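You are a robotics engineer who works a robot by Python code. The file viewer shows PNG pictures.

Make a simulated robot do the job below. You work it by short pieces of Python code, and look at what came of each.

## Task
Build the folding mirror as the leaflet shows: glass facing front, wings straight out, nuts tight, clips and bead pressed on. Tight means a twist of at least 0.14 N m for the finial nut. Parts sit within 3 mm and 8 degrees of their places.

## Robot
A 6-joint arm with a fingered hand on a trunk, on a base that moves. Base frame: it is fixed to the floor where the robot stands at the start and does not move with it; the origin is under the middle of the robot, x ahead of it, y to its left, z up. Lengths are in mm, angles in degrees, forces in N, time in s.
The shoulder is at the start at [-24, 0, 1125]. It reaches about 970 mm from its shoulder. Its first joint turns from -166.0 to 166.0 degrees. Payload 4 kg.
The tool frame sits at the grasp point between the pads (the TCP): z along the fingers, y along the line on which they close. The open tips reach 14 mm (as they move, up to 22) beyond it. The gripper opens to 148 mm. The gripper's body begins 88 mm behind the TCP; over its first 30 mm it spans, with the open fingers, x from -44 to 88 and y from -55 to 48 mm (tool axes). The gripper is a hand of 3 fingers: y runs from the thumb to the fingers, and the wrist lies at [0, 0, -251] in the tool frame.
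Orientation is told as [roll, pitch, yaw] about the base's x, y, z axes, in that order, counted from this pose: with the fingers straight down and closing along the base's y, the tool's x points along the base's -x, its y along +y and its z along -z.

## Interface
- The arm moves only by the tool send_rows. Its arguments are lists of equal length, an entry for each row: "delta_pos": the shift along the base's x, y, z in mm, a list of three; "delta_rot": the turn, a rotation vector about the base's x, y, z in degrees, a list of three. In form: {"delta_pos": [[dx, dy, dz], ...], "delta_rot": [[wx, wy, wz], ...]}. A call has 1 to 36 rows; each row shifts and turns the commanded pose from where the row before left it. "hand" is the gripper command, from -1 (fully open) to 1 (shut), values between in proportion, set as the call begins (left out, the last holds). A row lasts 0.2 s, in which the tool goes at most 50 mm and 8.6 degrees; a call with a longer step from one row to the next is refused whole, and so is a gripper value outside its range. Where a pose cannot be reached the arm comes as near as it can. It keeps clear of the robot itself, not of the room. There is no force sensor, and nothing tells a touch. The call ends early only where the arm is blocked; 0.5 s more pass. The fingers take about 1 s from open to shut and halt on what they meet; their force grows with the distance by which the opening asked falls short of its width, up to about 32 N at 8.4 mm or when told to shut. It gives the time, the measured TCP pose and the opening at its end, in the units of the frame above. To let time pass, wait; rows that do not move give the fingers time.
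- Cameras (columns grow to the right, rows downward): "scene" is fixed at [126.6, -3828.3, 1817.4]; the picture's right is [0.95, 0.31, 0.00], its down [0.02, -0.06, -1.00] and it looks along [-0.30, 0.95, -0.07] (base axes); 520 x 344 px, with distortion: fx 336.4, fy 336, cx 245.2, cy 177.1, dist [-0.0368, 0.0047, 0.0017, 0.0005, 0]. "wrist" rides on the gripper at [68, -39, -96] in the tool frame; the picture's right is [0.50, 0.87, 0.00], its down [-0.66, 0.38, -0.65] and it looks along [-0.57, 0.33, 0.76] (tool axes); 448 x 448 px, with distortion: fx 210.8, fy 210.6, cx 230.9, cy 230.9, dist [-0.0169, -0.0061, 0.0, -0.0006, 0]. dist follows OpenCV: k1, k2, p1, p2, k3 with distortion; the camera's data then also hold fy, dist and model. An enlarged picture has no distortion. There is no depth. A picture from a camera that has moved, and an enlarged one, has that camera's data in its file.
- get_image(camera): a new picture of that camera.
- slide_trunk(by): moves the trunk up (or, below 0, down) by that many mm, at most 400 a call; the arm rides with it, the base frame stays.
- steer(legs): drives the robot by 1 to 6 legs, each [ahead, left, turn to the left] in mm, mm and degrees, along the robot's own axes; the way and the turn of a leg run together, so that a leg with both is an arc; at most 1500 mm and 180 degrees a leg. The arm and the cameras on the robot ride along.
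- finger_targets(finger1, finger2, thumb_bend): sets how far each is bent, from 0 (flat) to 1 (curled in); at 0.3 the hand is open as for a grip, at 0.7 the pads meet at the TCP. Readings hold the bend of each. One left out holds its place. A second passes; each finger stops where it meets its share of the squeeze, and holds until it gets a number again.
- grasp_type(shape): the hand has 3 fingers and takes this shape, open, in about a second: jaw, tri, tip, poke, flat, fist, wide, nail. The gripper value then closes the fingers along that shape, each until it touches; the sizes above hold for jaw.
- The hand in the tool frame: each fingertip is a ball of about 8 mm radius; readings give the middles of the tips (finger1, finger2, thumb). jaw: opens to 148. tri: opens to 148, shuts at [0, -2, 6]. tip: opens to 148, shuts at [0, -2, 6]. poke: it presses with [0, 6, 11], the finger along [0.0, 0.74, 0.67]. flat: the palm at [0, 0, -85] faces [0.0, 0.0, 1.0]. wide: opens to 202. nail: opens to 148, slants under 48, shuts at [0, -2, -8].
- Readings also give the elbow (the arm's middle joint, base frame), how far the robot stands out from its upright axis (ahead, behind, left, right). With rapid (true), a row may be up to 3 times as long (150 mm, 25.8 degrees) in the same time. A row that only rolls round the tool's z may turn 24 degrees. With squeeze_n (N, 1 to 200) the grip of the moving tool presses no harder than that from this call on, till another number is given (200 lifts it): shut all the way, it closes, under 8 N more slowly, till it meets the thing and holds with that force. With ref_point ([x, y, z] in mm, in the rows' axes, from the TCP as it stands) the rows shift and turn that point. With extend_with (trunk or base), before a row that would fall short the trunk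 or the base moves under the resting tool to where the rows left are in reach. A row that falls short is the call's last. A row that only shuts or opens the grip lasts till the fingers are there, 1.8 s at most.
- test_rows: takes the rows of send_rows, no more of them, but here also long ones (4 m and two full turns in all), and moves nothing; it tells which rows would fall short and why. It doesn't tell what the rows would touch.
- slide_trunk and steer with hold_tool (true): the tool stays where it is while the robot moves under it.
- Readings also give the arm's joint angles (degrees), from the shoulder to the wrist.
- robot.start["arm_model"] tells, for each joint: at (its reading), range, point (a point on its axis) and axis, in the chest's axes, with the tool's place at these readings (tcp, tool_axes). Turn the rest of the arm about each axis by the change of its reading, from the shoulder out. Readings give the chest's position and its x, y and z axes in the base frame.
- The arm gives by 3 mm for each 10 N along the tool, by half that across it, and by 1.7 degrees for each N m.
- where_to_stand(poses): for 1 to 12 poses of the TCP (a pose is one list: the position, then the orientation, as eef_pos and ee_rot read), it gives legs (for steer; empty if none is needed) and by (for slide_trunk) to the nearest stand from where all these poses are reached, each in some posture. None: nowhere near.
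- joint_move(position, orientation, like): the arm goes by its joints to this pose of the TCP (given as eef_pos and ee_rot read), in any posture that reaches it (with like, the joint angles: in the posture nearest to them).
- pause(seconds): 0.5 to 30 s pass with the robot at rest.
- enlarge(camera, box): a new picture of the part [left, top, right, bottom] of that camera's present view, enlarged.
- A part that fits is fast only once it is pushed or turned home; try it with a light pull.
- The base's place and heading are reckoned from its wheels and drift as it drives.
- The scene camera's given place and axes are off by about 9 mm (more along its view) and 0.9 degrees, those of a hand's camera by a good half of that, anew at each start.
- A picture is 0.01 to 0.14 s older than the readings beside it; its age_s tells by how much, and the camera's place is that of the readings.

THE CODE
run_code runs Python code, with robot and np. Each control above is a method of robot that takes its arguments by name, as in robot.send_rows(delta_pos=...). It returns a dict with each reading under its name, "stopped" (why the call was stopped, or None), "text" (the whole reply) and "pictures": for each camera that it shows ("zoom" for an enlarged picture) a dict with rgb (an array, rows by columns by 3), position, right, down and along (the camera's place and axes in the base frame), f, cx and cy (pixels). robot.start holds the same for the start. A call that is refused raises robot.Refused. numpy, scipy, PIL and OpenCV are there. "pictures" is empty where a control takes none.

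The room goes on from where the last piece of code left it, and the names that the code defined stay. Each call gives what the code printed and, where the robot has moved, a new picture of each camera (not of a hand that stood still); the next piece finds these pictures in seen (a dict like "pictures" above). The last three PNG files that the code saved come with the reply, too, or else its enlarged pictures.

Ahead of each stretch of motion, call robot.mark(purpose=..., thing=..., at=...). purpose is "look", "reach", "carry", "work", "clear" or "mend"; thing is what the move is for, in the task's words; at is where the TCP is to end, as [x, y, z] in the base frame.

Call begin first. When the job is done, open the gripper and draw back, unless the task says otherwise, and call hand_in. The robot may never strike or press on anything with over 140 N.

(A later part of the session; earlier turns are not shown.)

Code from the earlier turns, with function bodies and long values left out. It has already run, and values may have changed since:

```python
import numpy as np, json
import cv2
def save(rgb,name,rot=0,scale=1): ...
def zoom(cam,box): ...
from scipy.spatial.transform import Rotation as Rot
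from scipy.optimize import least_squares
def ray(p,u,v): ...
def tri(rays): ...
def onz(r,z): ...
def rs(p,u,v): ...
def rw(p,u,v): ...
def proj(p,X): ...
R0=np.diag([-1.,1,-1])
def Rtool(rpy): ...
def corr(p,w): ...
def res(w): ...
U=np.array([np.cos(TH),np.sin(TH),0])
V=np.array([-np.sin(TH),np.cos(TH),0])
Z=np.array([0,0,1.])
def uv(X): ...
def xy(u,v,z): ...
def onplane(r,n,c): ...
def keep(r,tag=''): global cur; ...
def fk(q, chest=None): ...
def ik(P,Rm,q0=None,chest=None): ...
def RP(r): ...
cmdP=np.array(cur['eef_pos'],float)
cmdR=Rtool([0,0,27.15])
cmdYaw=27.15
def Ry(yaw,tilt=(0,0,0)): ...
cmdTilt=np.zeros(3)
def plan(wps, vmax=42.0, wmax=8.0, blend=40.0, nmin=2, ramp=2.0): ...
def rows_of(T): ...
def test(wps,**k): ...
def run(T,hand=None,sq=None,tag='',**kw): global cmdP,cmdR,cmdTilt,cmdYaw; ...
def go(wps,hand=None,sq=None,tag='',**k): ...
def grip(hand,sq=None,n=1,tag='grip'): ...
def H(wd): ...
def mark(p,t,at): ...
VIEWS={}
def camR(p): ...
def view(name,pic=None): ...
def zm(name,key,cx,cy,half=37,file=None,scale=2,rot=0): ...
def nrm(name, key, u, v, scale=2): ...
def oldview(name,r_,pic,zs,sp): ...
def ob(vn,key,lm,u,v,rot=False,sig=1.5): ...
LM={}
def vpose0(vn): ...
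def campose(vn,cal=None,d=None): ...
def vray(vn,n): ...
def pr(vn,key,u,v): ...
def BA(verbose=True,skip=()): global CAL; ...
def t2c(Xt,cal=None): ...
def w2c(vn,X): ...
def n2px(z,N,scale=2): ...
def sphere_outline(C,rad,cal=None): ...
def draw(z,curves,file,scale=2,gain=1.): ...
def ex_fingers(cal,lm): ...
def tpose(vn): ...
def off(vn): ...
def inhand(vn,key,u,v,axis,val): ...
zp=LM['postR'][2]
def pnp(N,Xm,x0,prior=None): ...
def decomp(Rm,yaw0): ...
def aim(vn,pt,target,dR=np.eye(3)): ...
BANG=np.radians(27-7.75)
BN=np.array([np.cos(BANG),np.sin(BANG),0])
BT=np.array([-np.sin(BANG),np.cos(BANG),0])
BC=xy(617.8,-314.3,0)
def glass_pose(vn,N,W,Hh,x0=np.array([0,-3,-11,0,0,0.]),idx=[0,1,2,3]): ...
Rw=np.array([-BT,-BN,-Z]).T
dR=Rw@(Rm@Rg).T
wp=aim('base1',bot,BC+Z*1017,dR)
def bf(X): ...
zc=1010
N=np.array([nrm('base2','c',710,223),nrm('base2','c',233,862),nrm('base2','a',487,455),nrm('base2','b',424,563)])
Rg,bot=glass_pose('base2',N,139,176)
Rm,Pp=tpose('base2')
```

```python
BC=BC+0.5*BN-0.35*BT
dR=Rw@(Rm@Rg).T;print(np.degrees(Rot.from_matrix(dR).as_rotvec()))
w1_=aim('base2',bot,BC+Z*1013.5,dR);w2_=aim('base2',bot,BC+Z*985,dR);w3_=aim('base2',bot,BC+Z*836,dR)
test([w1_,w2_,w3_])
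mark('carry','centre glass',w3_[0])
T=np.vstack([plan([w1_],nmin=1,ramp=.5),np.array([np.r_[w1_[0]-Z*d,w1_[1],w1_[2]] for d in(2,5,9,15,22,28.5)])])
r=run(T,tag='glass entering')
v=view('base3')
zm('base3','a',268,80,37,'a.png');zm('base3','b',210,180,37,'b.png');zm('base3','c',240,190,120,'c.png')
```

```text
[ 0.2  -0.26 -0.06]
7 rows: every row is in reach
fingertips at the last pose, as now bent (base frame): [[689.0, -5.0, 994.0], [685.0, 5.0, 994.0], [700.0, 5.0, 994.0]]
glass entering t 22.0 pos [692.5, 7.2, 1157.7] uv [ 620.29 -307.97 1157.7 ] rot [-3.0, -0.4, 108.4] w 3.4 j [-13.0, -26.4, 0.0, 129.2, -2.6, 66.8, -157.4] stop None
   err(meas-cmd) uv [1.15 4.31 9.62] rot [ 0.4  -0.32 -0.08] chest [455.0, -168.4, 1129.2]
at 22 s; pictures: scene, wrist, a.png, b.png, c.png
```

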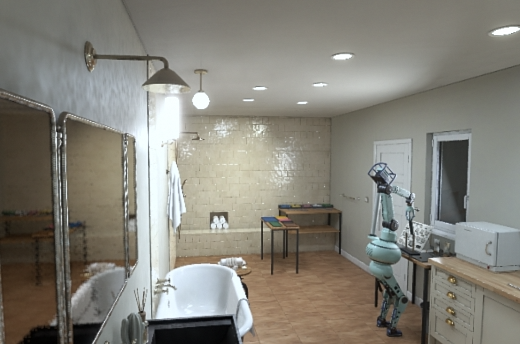

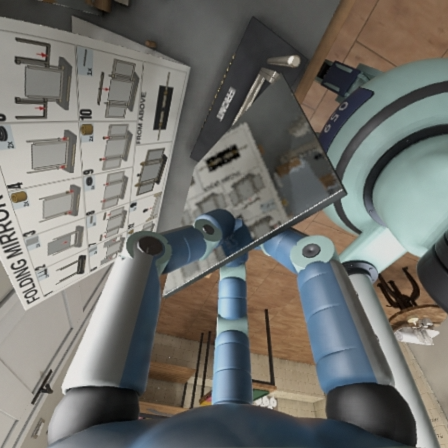

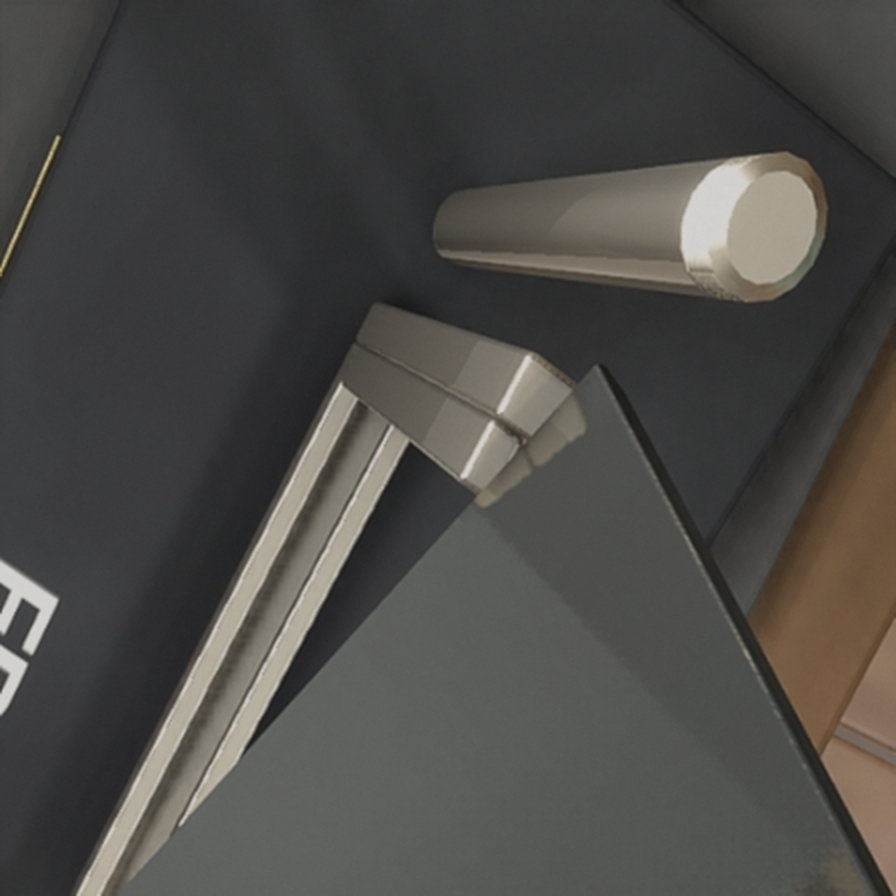

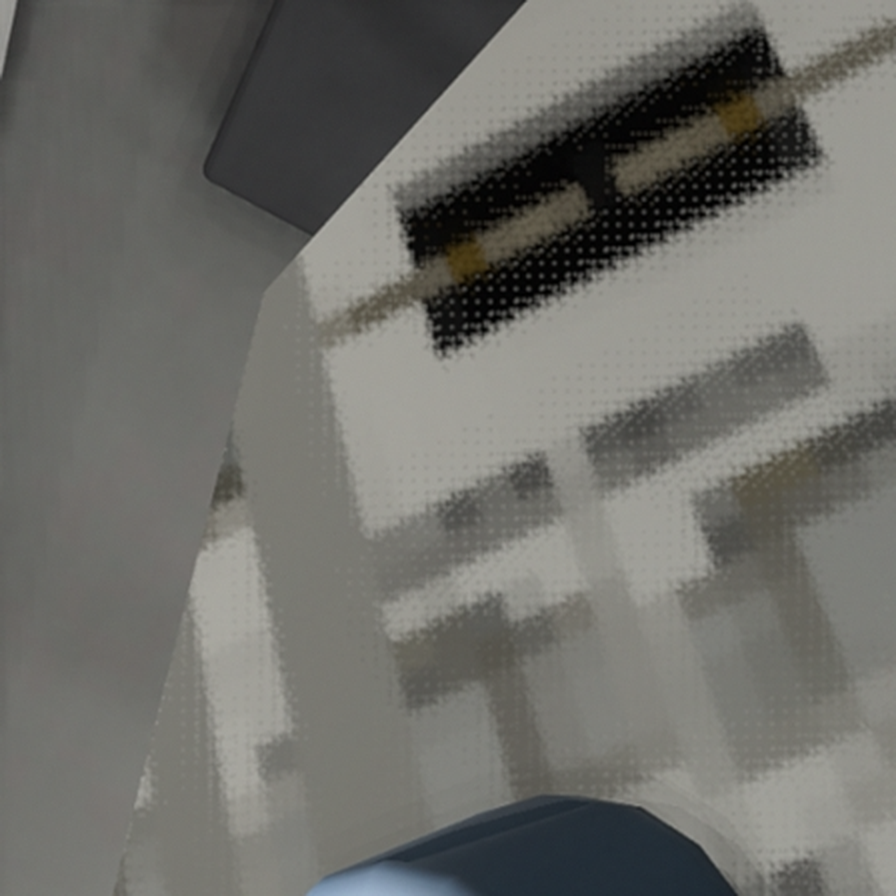

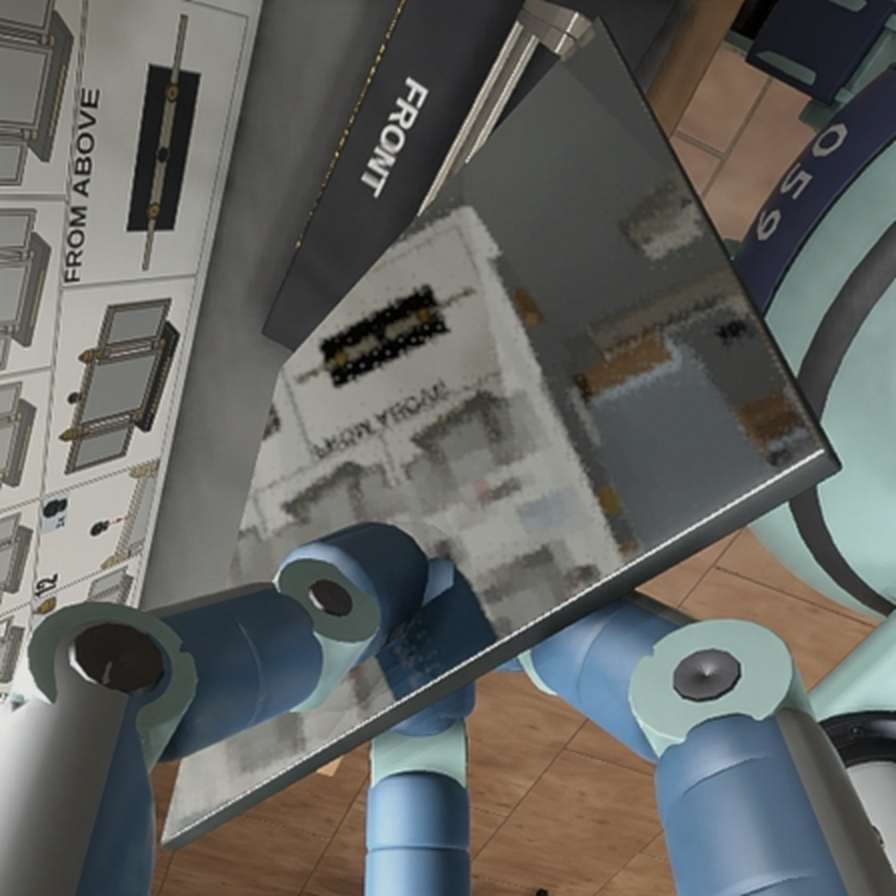

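```python
print(cur['text'])
N=np.array([nrm('base3','c',823,450),nrm('base3','c',161,844),nrm('base3','a',598,365),nrm('base3','b',263,294)])
ob('base3','a','postR',773,227);ob('base3','a','chR_FO',530,351);ob('base3','b','baseFL',204,173,sig=3);ob('base3','a','chR_lip',461,478)
BA(False)
Rg,bot=glass_pose('base3',N,139,176);Rm,Pp=tpose('base3')
for s in(1,-1):print('corner',bf(Pp+Rm@(bot+Rg@[s*69.5,0,0])),'top',bf(Pp+Rm@(bot+Rg@[s*69.5,0,-176])))
z=zoom('scene',[392,200,432,262]);save(z['rgb'],'a.png',scale=2)
zm('base3','d',225,230,50,'b.png')
```

```text
t: 22.0
eef_pos: [692.5, 7.2, 1157.7]
ee_rot: [-3.0, -0.4, 108.4]
gripper_width: 3.4
shape: jaw
bend: [0.72, 0.71, 0.7]
fingertips: [[0.8, 6.9, 1.8], [-6.5, 5.1, 5.8], [-0.4, -4.9, 3.7]]
joint angles: [-13.0, -26.4, 0.0, 129.2, -2.6, 66.8, -157.4]
elbow: [424.6, -221.0, 1495.7]
joints allow a turn about the tool's z of: [330.0, -10.0]
trunk travel left (down, up): [-275.0, 42.0]
robot x, y, heading: [503.2, -145.2, 27.1]
stands out: [288.0, 278.0, 334.0, 260.0]
chest position: [455.0, -168.4, 1129.2]
chest axes: [[0.8821, 0.4523, -0.1316], [-0.4565, 0.8897, -0.0016], [0.1164, 0.0615, 0.9913]]
CAL [ 5.38 -3.47 -2.58 -0.14  0.46  0.21] sd [0.44 0.48 1.15 0.09 0.08 0.13] cost 46.15685450049794 n 100
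  outlier w1 gC_BL [3.91 0.64]
glass in hand [ -6.47  -1.72 -19.58   3.45   7.91  12.87] res [ 0.12  0.03 -0.21  0.12 -0.61  0.23  0.78 -0.63]
corner [  -0.89  -76.77 1011.69] top [ -17.5   -52.53 1185.22]
corner [ 33.4   57.05 996.28] top [  16.78   81.3  1169.8 ]
at 22 s; pictures: a.png, b.png
```

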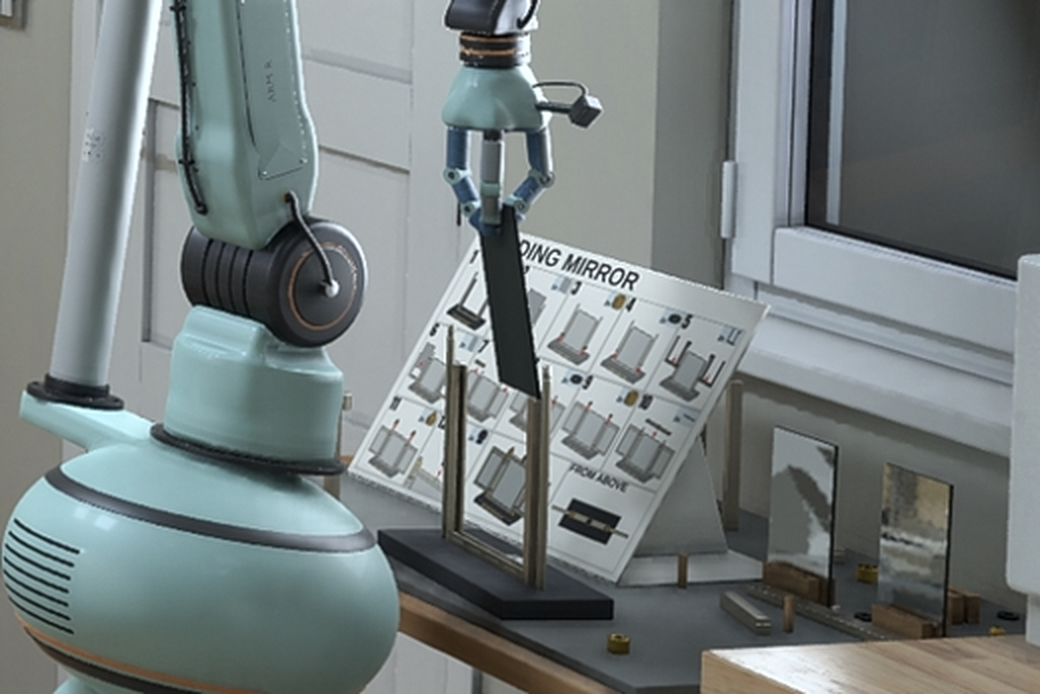

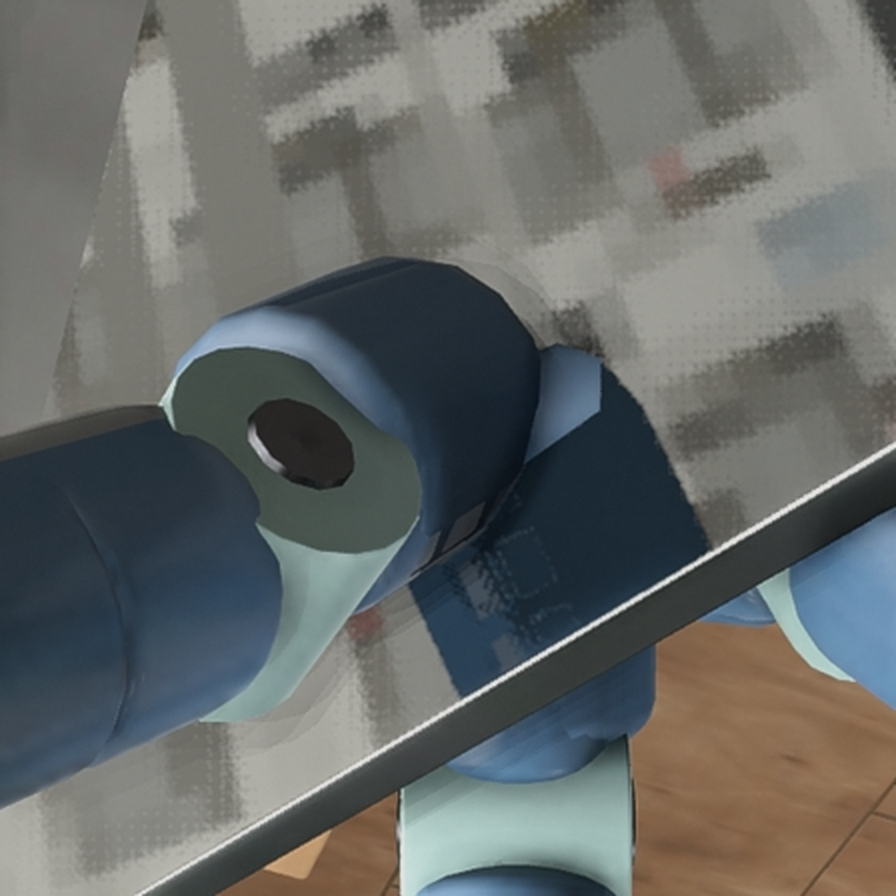

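```python
tgt=cmdP+Z*45
mark('mend','centre glass',tgt)
r=go([(tgt,None)],vmax=10,tag='lift clear')
print(cur['fingertips'])
v=view('base4')
zm('base4','a',268,80,45,'a.png');zm('base4','b',205,175,45,'b.png');zm('base4','c',245,190,125,'c.png')
```

```text
lift clear t 23.7 pos [691.7, 1.5, 1195.3] uv [ 616.99 -312.69 1195.3 ] rot [-2.7, -0.1, 108.5] w 2.7 j [-12.7, -27.7, 0.0, 124.1, -2.7, 73.7, -158.0] stop None
   err(meas-cmd) uv [-2.15 -0.4   2.22] rot [ 0.02 -0.13  0.02] chest [456.0, -168.9, 1129.4]
[[2.4, 5.9, 2.7], [-6.5, 5.1, 5.8], [0.0, -5.9, 3.8]]
at 24 s; pictures: scene, wrist, a.png, b.png, c.png
```

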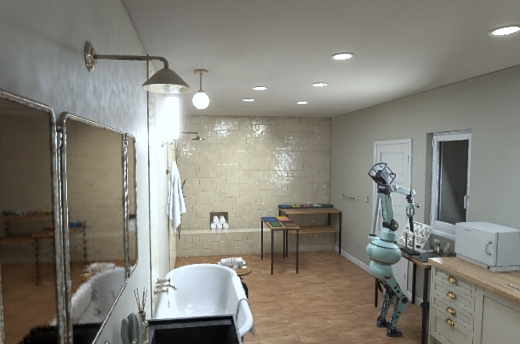

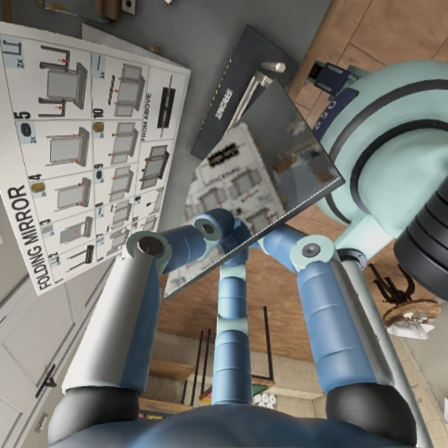

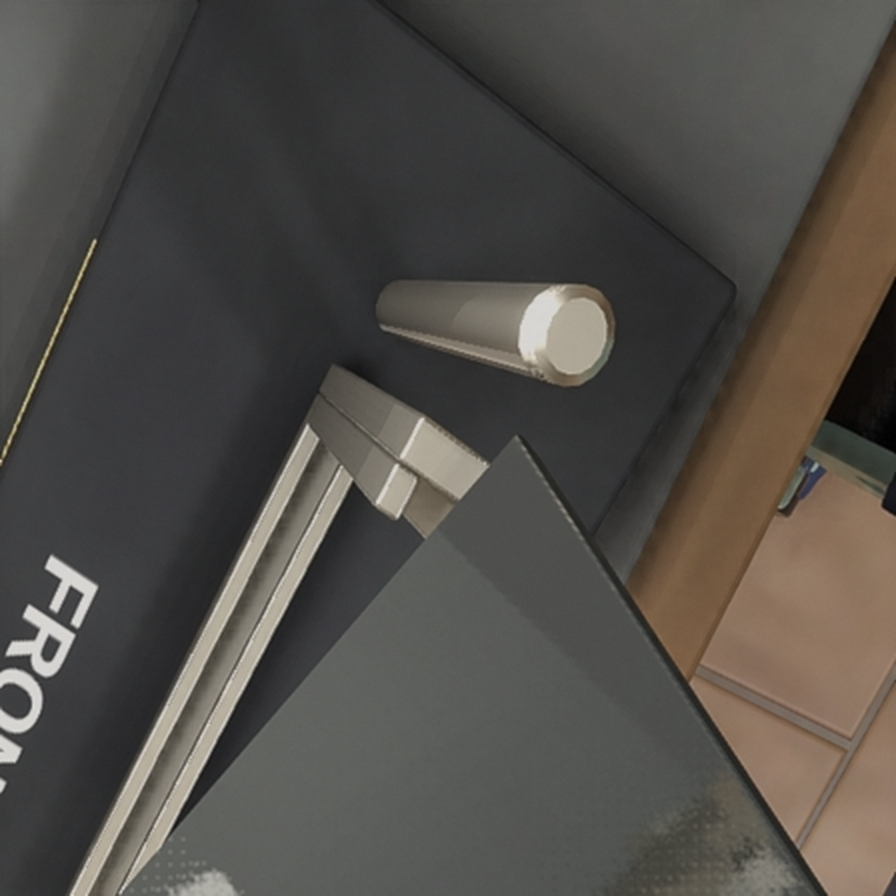

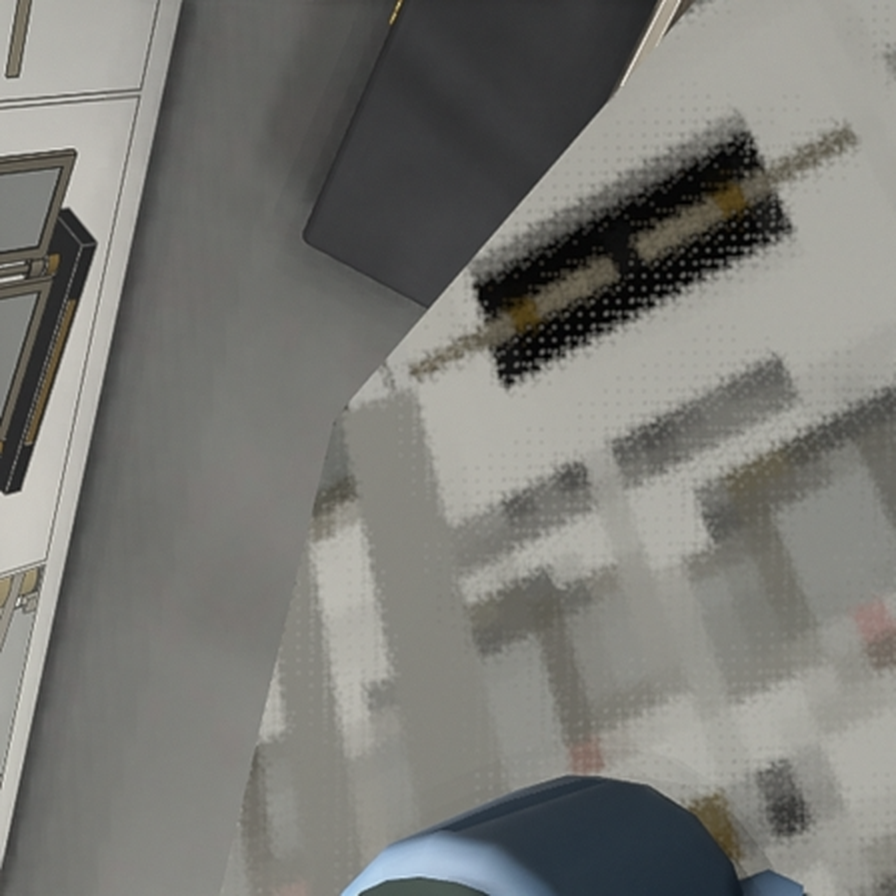

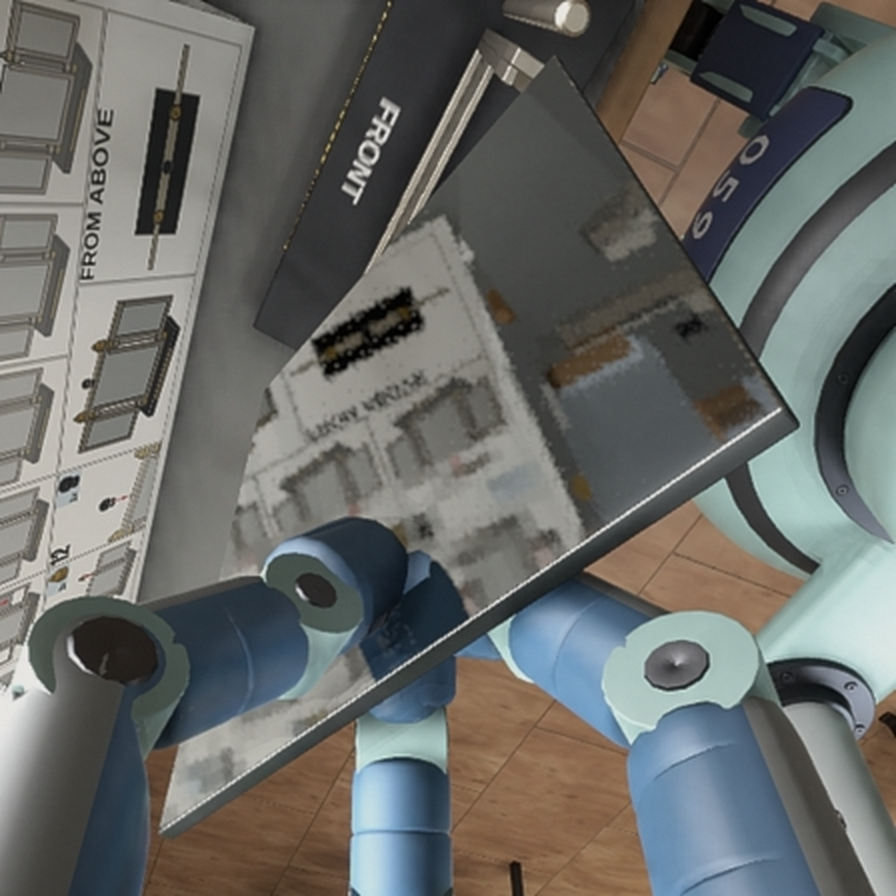

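```python
ob('base4','a','postR',574,335);ob('base4','a','chR_FO',423,417);ob('base4','b','baseFL',303,238,sig=3);ob('base4','a','chR_lip',378,505);ob('base4','a','baseNR',736,287,sig=3)
BA(False)
for n in('base1','base2','base3','base4'):print(n,VIEWS[n]['d'],'off',uv(off(n)))
N=np.array([nrm('base4','c',781,409),nrm('base4','c',160,833),nrm('base4','a',517,436),nrm('base4','b',333,424)])
Rg,bot=glass_pose('base4',N,139,176);Rm,Pp=tpose('base4')
for s in(1,-1):print('corner',bf(Pp+Rm@(bot+Rg@[s*69.5,0,0])),'top',bf(Pp+Rm@(bot+Rg@[s*69.5,0,-176])))
dR=Rw@(Rm@Rg).T;print(np.degrees(Rot.from_matrix(dR).as_rotvec()))
w1_=aim('base4',bot,BC+Z*1018,dR);w3_=aim('base4',bot,BC+Z*836,dR)
for w_ in(w1_,w3_): print(uv(w_[0]),w_[1:],ik(w_[0],Ry(w_[1],w_[2])))
test([w1_,w3_])
# the glass's width from all views of it in the rack
print(np.linalg.norm(LM['gC_TL']-LM['gC_TR']),np.linalg.norm(LM['gC_TL']-LM['gC_BL']),np.linalg.norm(LM['postL']-LM['postR']),np.linalg.norm(LM['barL']-LM['barR']))
```

```text
CAL [ 5.43 -3.51 -2.66 -0.14  0.47  0.21] sd [0.44 0.48 1.16 0.09 0.08 0.13] cost 54.21167401551908 n 105
  outlier w1 gC_BL [3.94 0.62]
base1 [ 0.59 -0.16 -0.14  0.   -0.04  0.  ] off [-2.68 -1.58  1.86]
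base2 [-0.57  0.14  0.06 -0.04  0.05  0.03] off [-2.6  -1.18 -0.4 ]
base3 [-0.5   0.47 -0.    0.04  0.06 -0.02] off [0.52 5.41 9.97]
base4 [ 0.98 -0.61  0.07 -0.02 -0.1   0.01] off [-1.57 -0.13  1.75]
glass in hand [ -4.65  -1.83 -18.17   2.98   5.3   11.96] res [ 0.22  0.01 -0.36  0.34 -1.15  0.57  1.47 -1.41]
corner [  -1.77  -77.52 1043.67] top [ -17.45  -60.28 1218.12]
corner [  29.81   57.44 1033.18] top [  14.13   74.67 1207.63]
[ 2.85  7.07 12.92]
[ 619.16 -317.87 1173.81] (np.float64(121.28426636315879), array([3.48, 5.2 , 0.  ])) (array([  -3.69,  -23.54,    0.  ,  124.33,    5.36,   74.39, -182.02]), np.float64(2.884547320996426e-10))
[ 619.16 -317.87  991.81] (np.float64(121.28426636315879), array([3.48, 5.2 , 0.  ])) (array([  -3.34,   -7.12,    0.  ,  143.84,    8.32,   38.72, -187.43]), np.float64(6.437816012091876e-11))
9 rows: would fall short: row 4 (row 4: joint 6 at its end (1 is at the shoulder); short by 27.0 mm and 4.0 degrees; another posture of the arm reaches the last pose; with extend_with the robot looks for a place from which the rows are in reach)
fingertips at the last pose, as now bent (base frame): [[690.0, -8.0, 989.0], [687.0, 0.0, 988.0], [700.0, 0.0, 988.0]]
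139.17688015288246 178.77533958899866 175.9683226346473 175.8474409142792
at 24 s; pictures: scene, wrist
```

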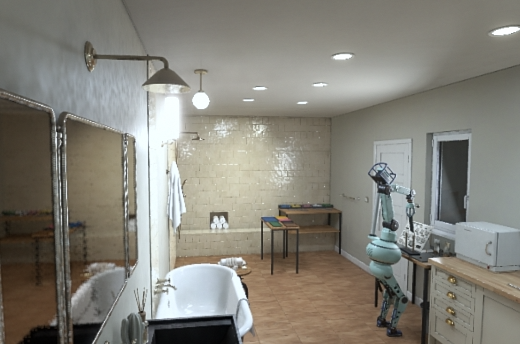

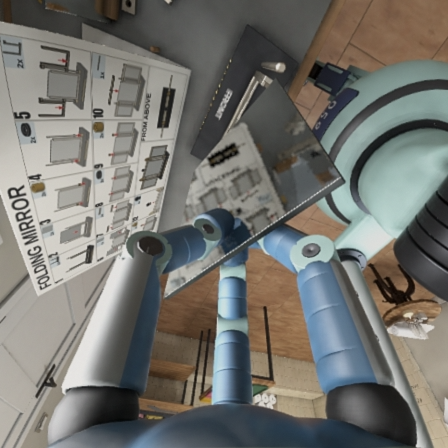

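```python
c0=np.array(cur['chest position']);Rc0=np.array(cur['chest axes']).T
for du,dv in((-15,-105),(-15,-120)):
    ch=(c0+du*U+dv*V,Rc0)
    print(du,dv)
    for n,w_ in(('top',w1_),('bot',w3_),('now',(cmdP,cmdYaw,cmdTilt)),('wa2',(xy(1026,-428,818),-20,np.zeros(3))),('fin2',(xy(1000,-593,825),-20,np.zeros(3))),('postR',(xy(606,-401,990),0,np.zeros(3)))):
        print(' ',n,*ik(w_[0],Ry(w_[1],w_[2]),chest=ch))
```

```text
-15 -105
  top [ -25.93  -16.76    0.    119.04    3.1    71.27 -159.39] 1.9562816582113773e-13
  bot [ -23.89   -1.4     0.    137.47    5.17   37.68 -164.52] 1.7559935627433e-10
  now [ -34.42  -18.22    0.    117.35   -6.22   72.72 -135.45] 1.241672208138118e-13
  wa2 [ -2.72  63.18   0.    49.99  -0.42  59.24 -39.93] 5.76910930973352e-13
  fin2 [ 11.41  59.71   0.    56.53   1.8   56.33 -55.15] 5.53832350601459e-13
  postR [-13.94  -7.54   0.   144.64  -3.14  35.57 -46.46] 6.436112503767733e-11
-15 -120
  top [ -28.67  -15.67    0.    118.16    2.77   70.92 -156.56] 2.603794754440394e-13
  bot [ -26.49   -0.48    0.    136.44    4.7    37.63 -161.56] 5.489596251133595e-10
  now [ -37.    -16.84    0.    116.27   -6.6    72.7  -132.77] 2.8370473778872415e-13
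  wa2 [ -3.98  63.4    0.    49.54  -0.61  59.48 -38.59] 2.5234027660164146e-13
  fin2 [ 10.15  59.15   0.    57.67   1.62  55.71 -53.81] 1.4405924449679214e-13
  postR [-17.2   -6.91   0.   144.03  -3.84  35.68 -42.66] 4.4925143504920585e-11
at 24 s; pictures: none, as the robot has not moved
```

```python
mark('mend','centre glass',cur['eef_pos'])
r=keep(robot.steer(legs=[[-15,-110,0]],hold_tool=True),'sidestep')
print(r['text'])
Rt,P=RP(r);print('moved',uv(P-np.array(VIEWS['base4']['Pm'])),np.degrees(Rot.from_matrix(Rt@VIEWS['base4']['Rm'].T).as_rotvec()))
v=view('base5')
zm('base5','a',268,80,45,'a.png');zm('base5','b',205,175,45,'b.png');zm('base5','c',245,190,125,'c.png')
```

```text
sidestep t 29.0 pos [691.2, 1.4, 1195.3] uv [ 616.5  -312.55 1195.3 ] rot [-2.7, -0.1, 108.5] w 2.6 j [-33.4, -19.5, 0.0, 118.3, -6.2, 72.9, -136.4] stop stopped in leg 1: the robot was blocked (the scanner: something stands in the base's way); the commanded pose is now the measured one
t: 29.0
eef_pos: [691.2, 1.4, 1195.3]
ee_rot: [-2.7, -0.1, 108.5]
gripper_width: 2.6
shape: jaw
bend: [0.72, 0.71, 0.7]
fingertips: [[2.4, 5.9, 2.7], [-6.5, 5.1, 5.8], [0.0, -5.9, 3.8]]
joint angles: [-33.4, -19.5, 0.0, 118.3, -6.2, 72.9, -136.4]
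elbow: [515.2, -303.2, 1498.1]
trunk travel left (down, up): [-275.0, 42.0]
robot x, y, heading: [535.8, -235.2, 27.4]
stands out: [300.0, 278.0, 331.0, 260.0]
chest position: [488.6, -261.0, 1129.4]
chest axes: [[0.8812, 0.4539, -0.1323], [-0.4579, 0.889, 0.0], [0.1176, 0.0606, 0.9912]]
stopped in leg 1: the robot was blocked (the scanner: something stands in the base's way); the commanded pose is now the measured one
moved [-0.49  0.14  0.  ] [0. 0. 0.]
at 29 s; pictures: scene, wrist, a.png, b.png, c.png
```

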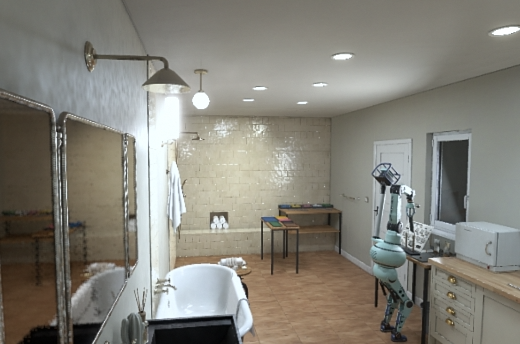

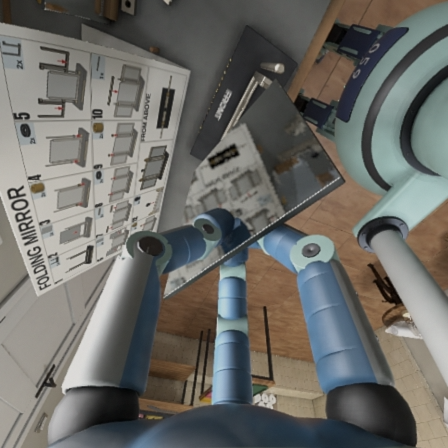

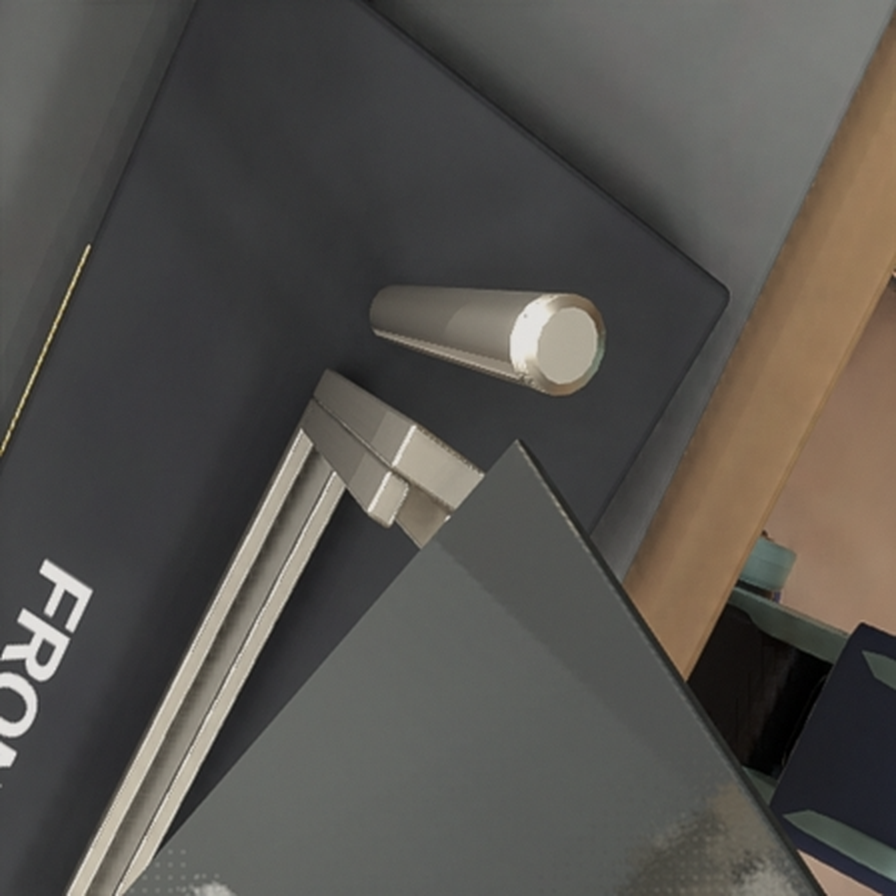

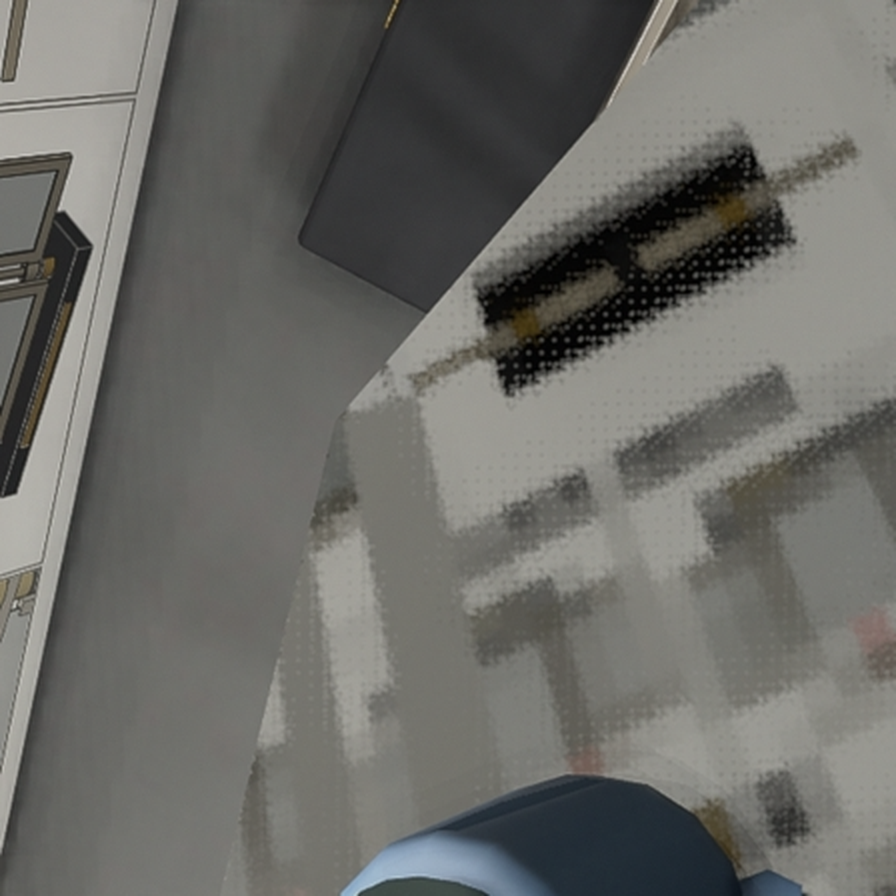

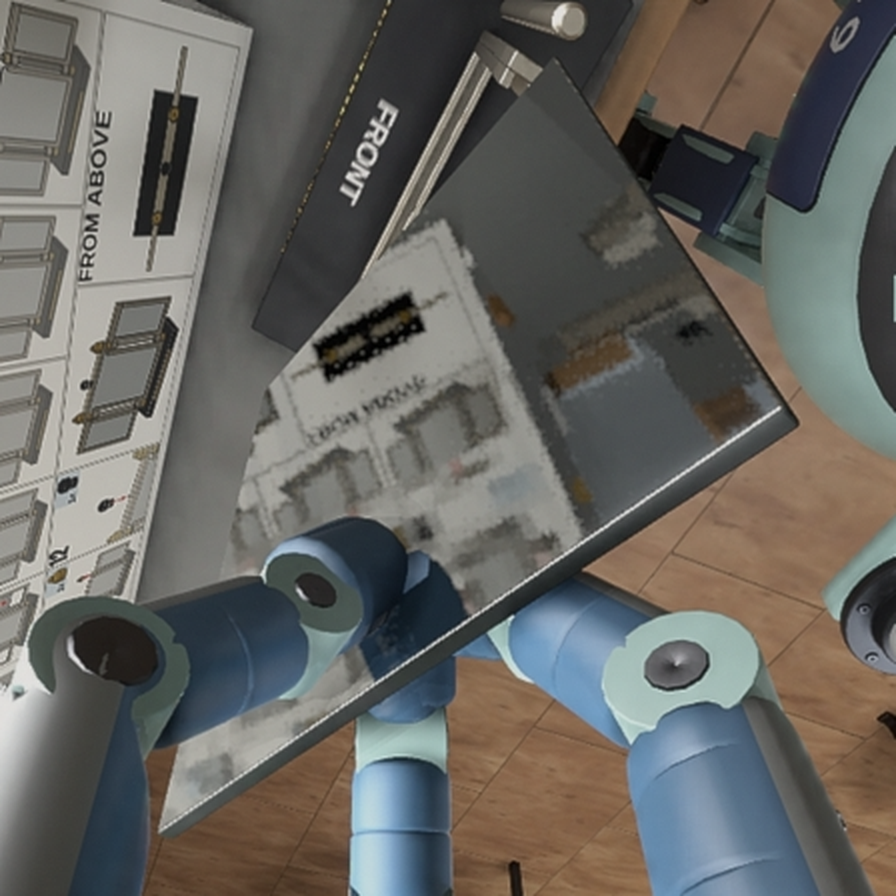

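```python
def resync():
    global cmdP,cmdYaw,cmdTilt,cmdR
    Rt,P=RP(cur);cmdP=P;cmdYaw,cmdTilt=decomp(Rt,cmdYaw);cmdR=Ry(cmdYaw,cmdTilt)
resync();VIEWS['base5']['cmdP']=cmdP.copy();VIEWS['base5']['cmdR']=cmdR.copy();VIEWS['base5']['sp']=(1.5,.2)
ob('base5','a','postR',565,343);ob('base5','a','chR_FO',414,425);ob('base5','b','baseFL',299,241,sig=3);ob('base5','a','chR_lip',367,513);ob('base5','a','baseNR',730,291,sig=3)
BA(False);print(VIEWS['base5']['d'])
N=np.array([nrm('base5','c',781,407),nrm('base5','c',160,833),nrm('base5','a',518,439),nrm('base5','b',335,426)])
Rg,bot=glass_pose('base5',N,139.2,176);Rm,Pp=tpose('base5')
def lean(deg): return Rot.from_rotvec(np.radians(deg)*BN).as_matrix()@Rw
Rl=lean(2.0);print('R corner dz',(Rl@[69.5,0,0]))
dR=Rl@(Rm@Rg).T
cornR=bot+Rg@[69.6,0,0]
w1_=aim('base5',cornR,BC-68.3*BT+Z*1014.5,dR)
w0_=aim('base5',cornR,BC-68.3*BT+Z*1030,dR)
w3_=aim('base5',bot,BC+Z*836,Rw@(Rm@Rg).T)
test([w0_,w1_,w3_]);print(ik(w3_[0],Ry(w3_[1],w3_[2])))
```

```text
CAL [ 5.44 -3.52 -2.67 -0.14  0.47  0.21] sd [0.44 0.48 1.16 0.09 0.08 0.13] cost 56.290547306372396 n 110
  outlier w1 gC_BL [3.94 0.62]
[ 1.35 -1.72 -0.2   0.   -0.09 -0.04]
glass in hand [ -4.62  -1.86 -18.04   2.86   5.24  11.92] res [ 0.21  0.04 -0.34  0.18 -1.01  0.4   1.25 -1.  ]
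R corner dz [ 22.9  -65.57  -2.43]
10 rows: every row is in reach
fingertips at the last pose, as now bent (base frame): [[690.0, -7.0, 990.0], [687.0, 0.0, 989.0], [699.0, 1.0, 989.0]]
(array([ -22.97,   -2.8 ,    0.  ,  138.59,    5.02,   37.78, -165.19]), np.float64(1.7121551277542575e-11))
at 29 s; pictures: scene, wrist
```

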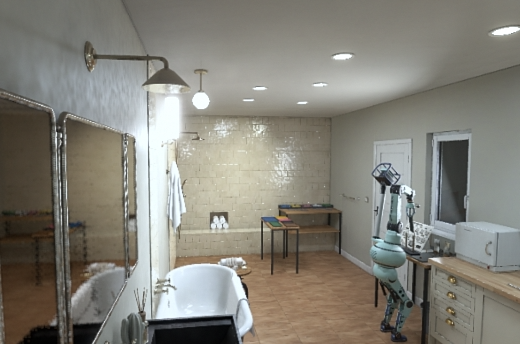

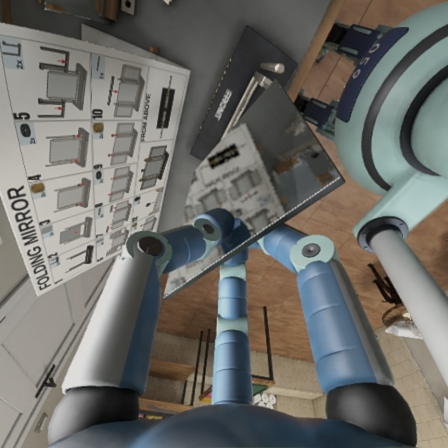

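```python
w1_=aim('base5',cornR,BC-68.3*BT+Z*1016,dR)
mark('mend','centre glass',w1_[0])
r=go([w0_,w1_],vmax=12,wmax=5,blend=8,tag='glass at mouth')
v=view('base6')
zm('base6','a',272,75,37,'a.png');zm('base6','b',200,172,37,'b.png');zm('base6','c',245,190,125,'c.png')
```

```text
glass at mouth t 31.0 pos [696.1, -6.7, 1174.8] uv [ 617.19 -321.99 1174.8 ] rot [1.7, -7.4, 121.0] w 2.6 j [-22.7, -19.1, 0.0, 120.9, 4.9, 70.6, -163.0] stop None
   err(meas-cmd) uv [ 0.6  -0.67 -1.8 ] rot [ 0.03 -0.28 -0.24] chest [488.6, -261.0, 1129.4]
at 31 s; pictures: scene, wrist, a.png, b.png, c.png
```

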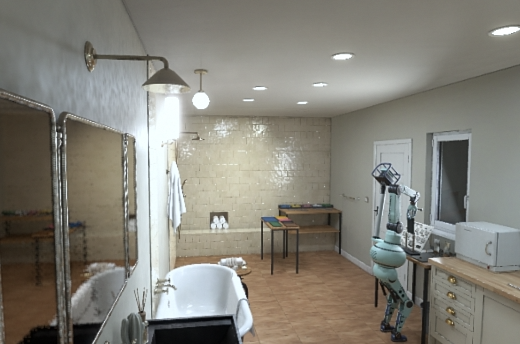

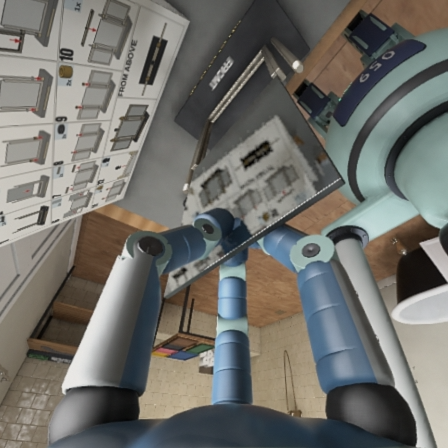

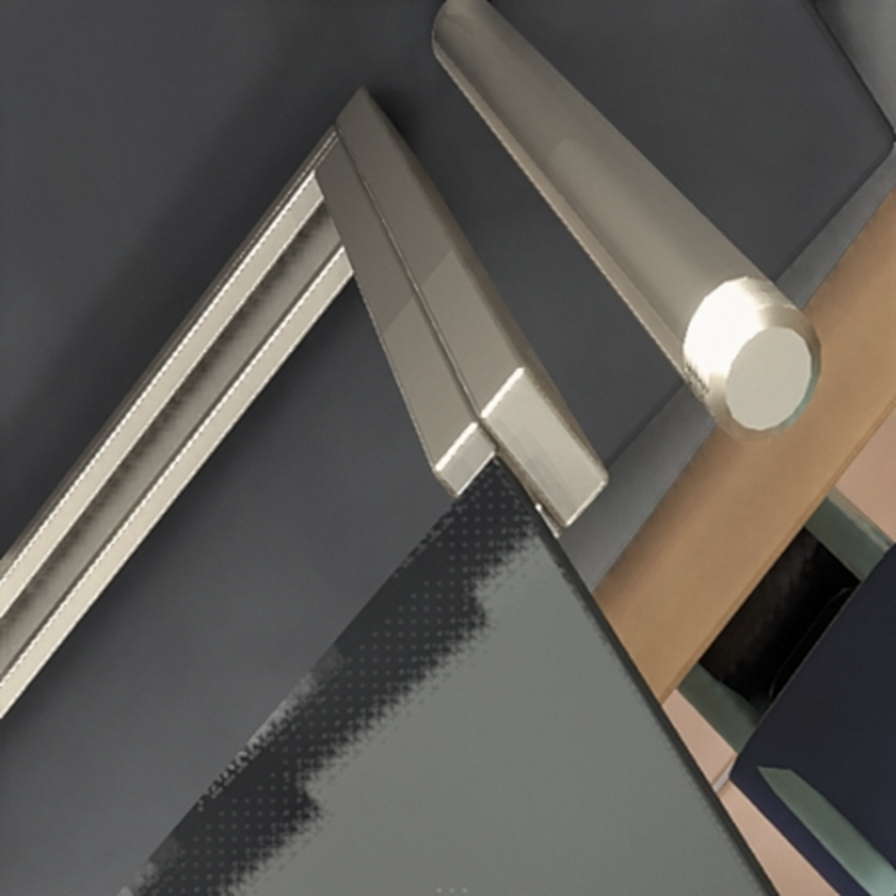

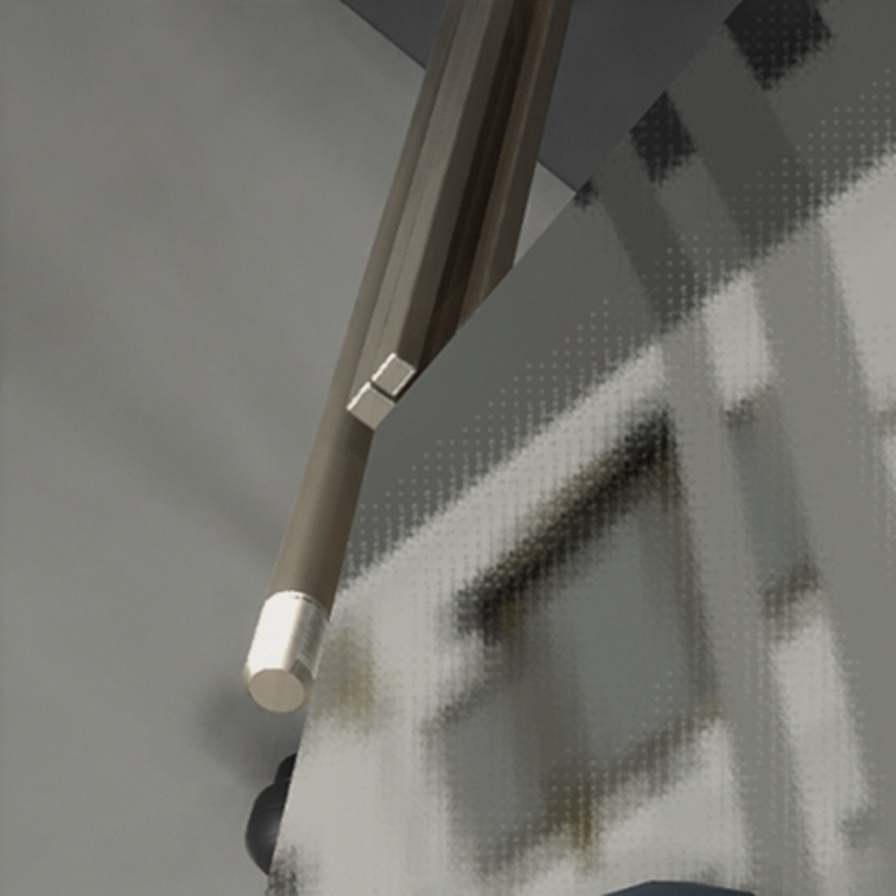

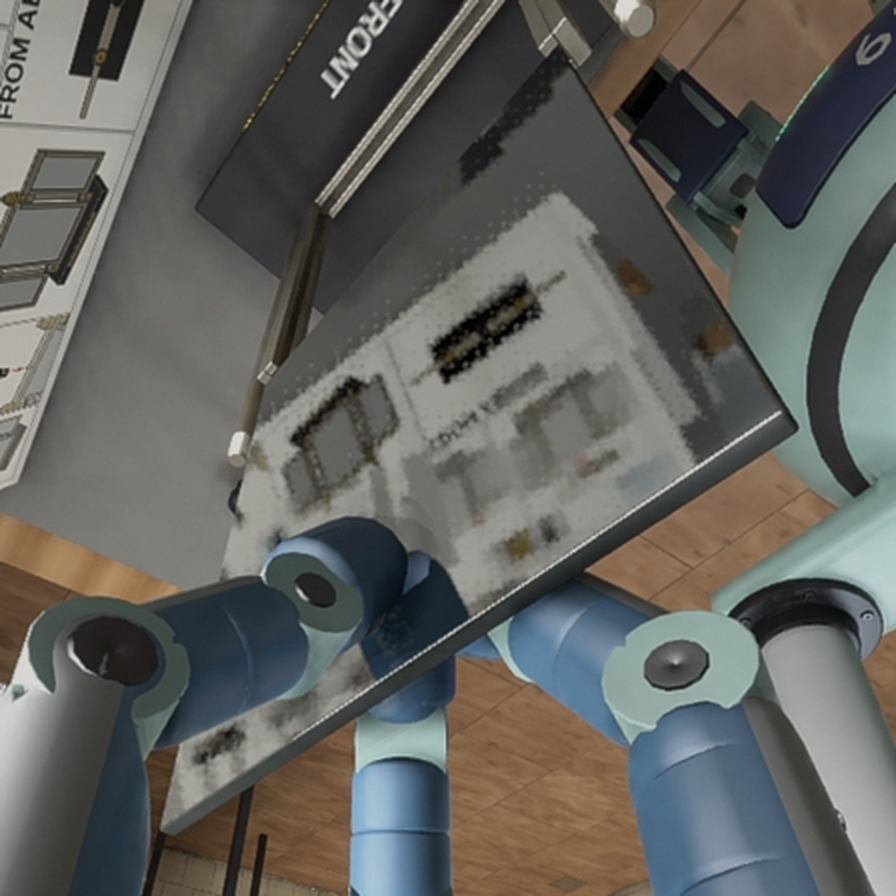

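```python
ob('base6','a','postR',768,378);ob('base6','a','chR_FO',521,367);ob('base6','a','chR_NO',609,479);ob('base6','c','baseFL',195,209,sig=2);ob('base6','a','chR_lip',433,470);ob('base6','b','postL',277,690);ob('base6','b','chL_FO',347,407);ob('base6','b','chL_lip',395,353)
VIEWS['base6']['sp']=(1.5,.2)
BA(False);print(VIEWS['base6']['d'])
for k in('postR','postL','chR_NO','chR_FO','chL_FO','chL_lip','chR_lip'):print(k,bf(LM[k]))
N=np.array([nrm('base6','c',780,411),nrm('base6','c',161,833),nrm('base6','a',497,458),nrm('base6','b',373,431)])
Rg,bot=glass_pose('base6',N,139.2,175.3);Rm,Pp=tpose('base6')
for s in(1,-1):print('corner',bf(Pp+Rm@(bot+Rg@[s*69.6,0,0])),'top',bf(Pp+Rm@(bot+Rg@[s*69.6,0,-175.3])))
zc=LM['chR_FO'][2]
for n,k,u,v in[('R web a','a',497,452),('R web b','a',540,505),('R mouth a','a',456,498),('R outer a','a',521,367),('R outer b','a',609,479),('L mouth a','b',416,371),('L web a','b',392,399),('L outer a','b',347,407)]:
    print(n,bf(onz(pr('base6',k,u,v),zc)))
```

```text
CAL [ 5.45 -3.52 -2.73 -0.14  0.47  0.21] sd [0.44 0.48 1.15 0.09 0.08 0.13] cost 57.053044366083256 n 118
  outlier w1 gC_BL [3.94 0.62]
[ 0.8  -0.28  0.82 -0.01  0.03 -0.1 ]
postR [  -0.49  -87.38 1043.85]
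postL [  -0.17   88.59 1043.43]
chR_NO [  -6.11  -75.23 1009.68]
chR_FO [   5.16  -75.08 1008.25]
chL_FO [   5.47   76.56 1007.64]
chL_lip [   5.33   67.14 1007.75]
chR_lip [   5.05  -65.52 1007.53]
glass in hand [ -4.78  -2.2  -18.63   3.19   6.06  11.55] res [ 0.73  0.62 -1.   -1.72 -1.59 -0.94  1.44  2.19]
corner [   2.79  -70.11 1018.25] top [   0.96  -73.71 1193.5 ]
corner [   2.31   69.06 1021.1 ] top [   0.48   65.46 1196.36]
R web a [   2.13  -70.02 1008.25]
R web b [  -3.55  -70.1  1008.25]
R mouth a [   2.22  -65.59 1008.25]
R outer a [   5.18  -75.06 1008.25]
R outer b [  -6.48  -75.2  1008.25]
L mouth a [   2.4    67.08 1008.25]
L web a [   2.39   71.85 1008.25]
L outer a [   5.61   76.19 1008.25]
at 31 s; pictures: none, as the robot has not moved
```

```python
def crop(vn,key,u,v,half,file,gain=1.,gamma=1.,curves=(),out=896):
    z=VIEWS[vn]['zs'][key];s=out/(2*half)*2
    x0=(u-half+.5)/2-.5;y0=(v-half+.5)/2-.5
    M=np.array([[s,0,-x0*s],[0,s,-y0*s]]);im=cv2.warpAffine(z['rgb'],M,(out,out),flags=cv2.INTER_CUBIC)
    im=np.clip(((im/255.)**gamma)*gain*255,0,255).astype(np.uint8)
    q=dict(rgb=im,f=z['f']*s,cx=(z['cx']-x0)*s,cy=(z['cy']-y0)*s)
    VIEWS[vn]['zs'][key+'_c']=q;draw(q,curves,file,scale=1);return q
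crop('base6','a',510,470,110,'a.png',gamma=.55);crop('base6','b',380,420,110,'b.png',gamma=.7)
zm('base6','d',335,182,37);crop('base6','d',560,440,200,'c.png',gamma=.7)
```

```text
at 31 s; pictures: a.png, b.png, c.png
```

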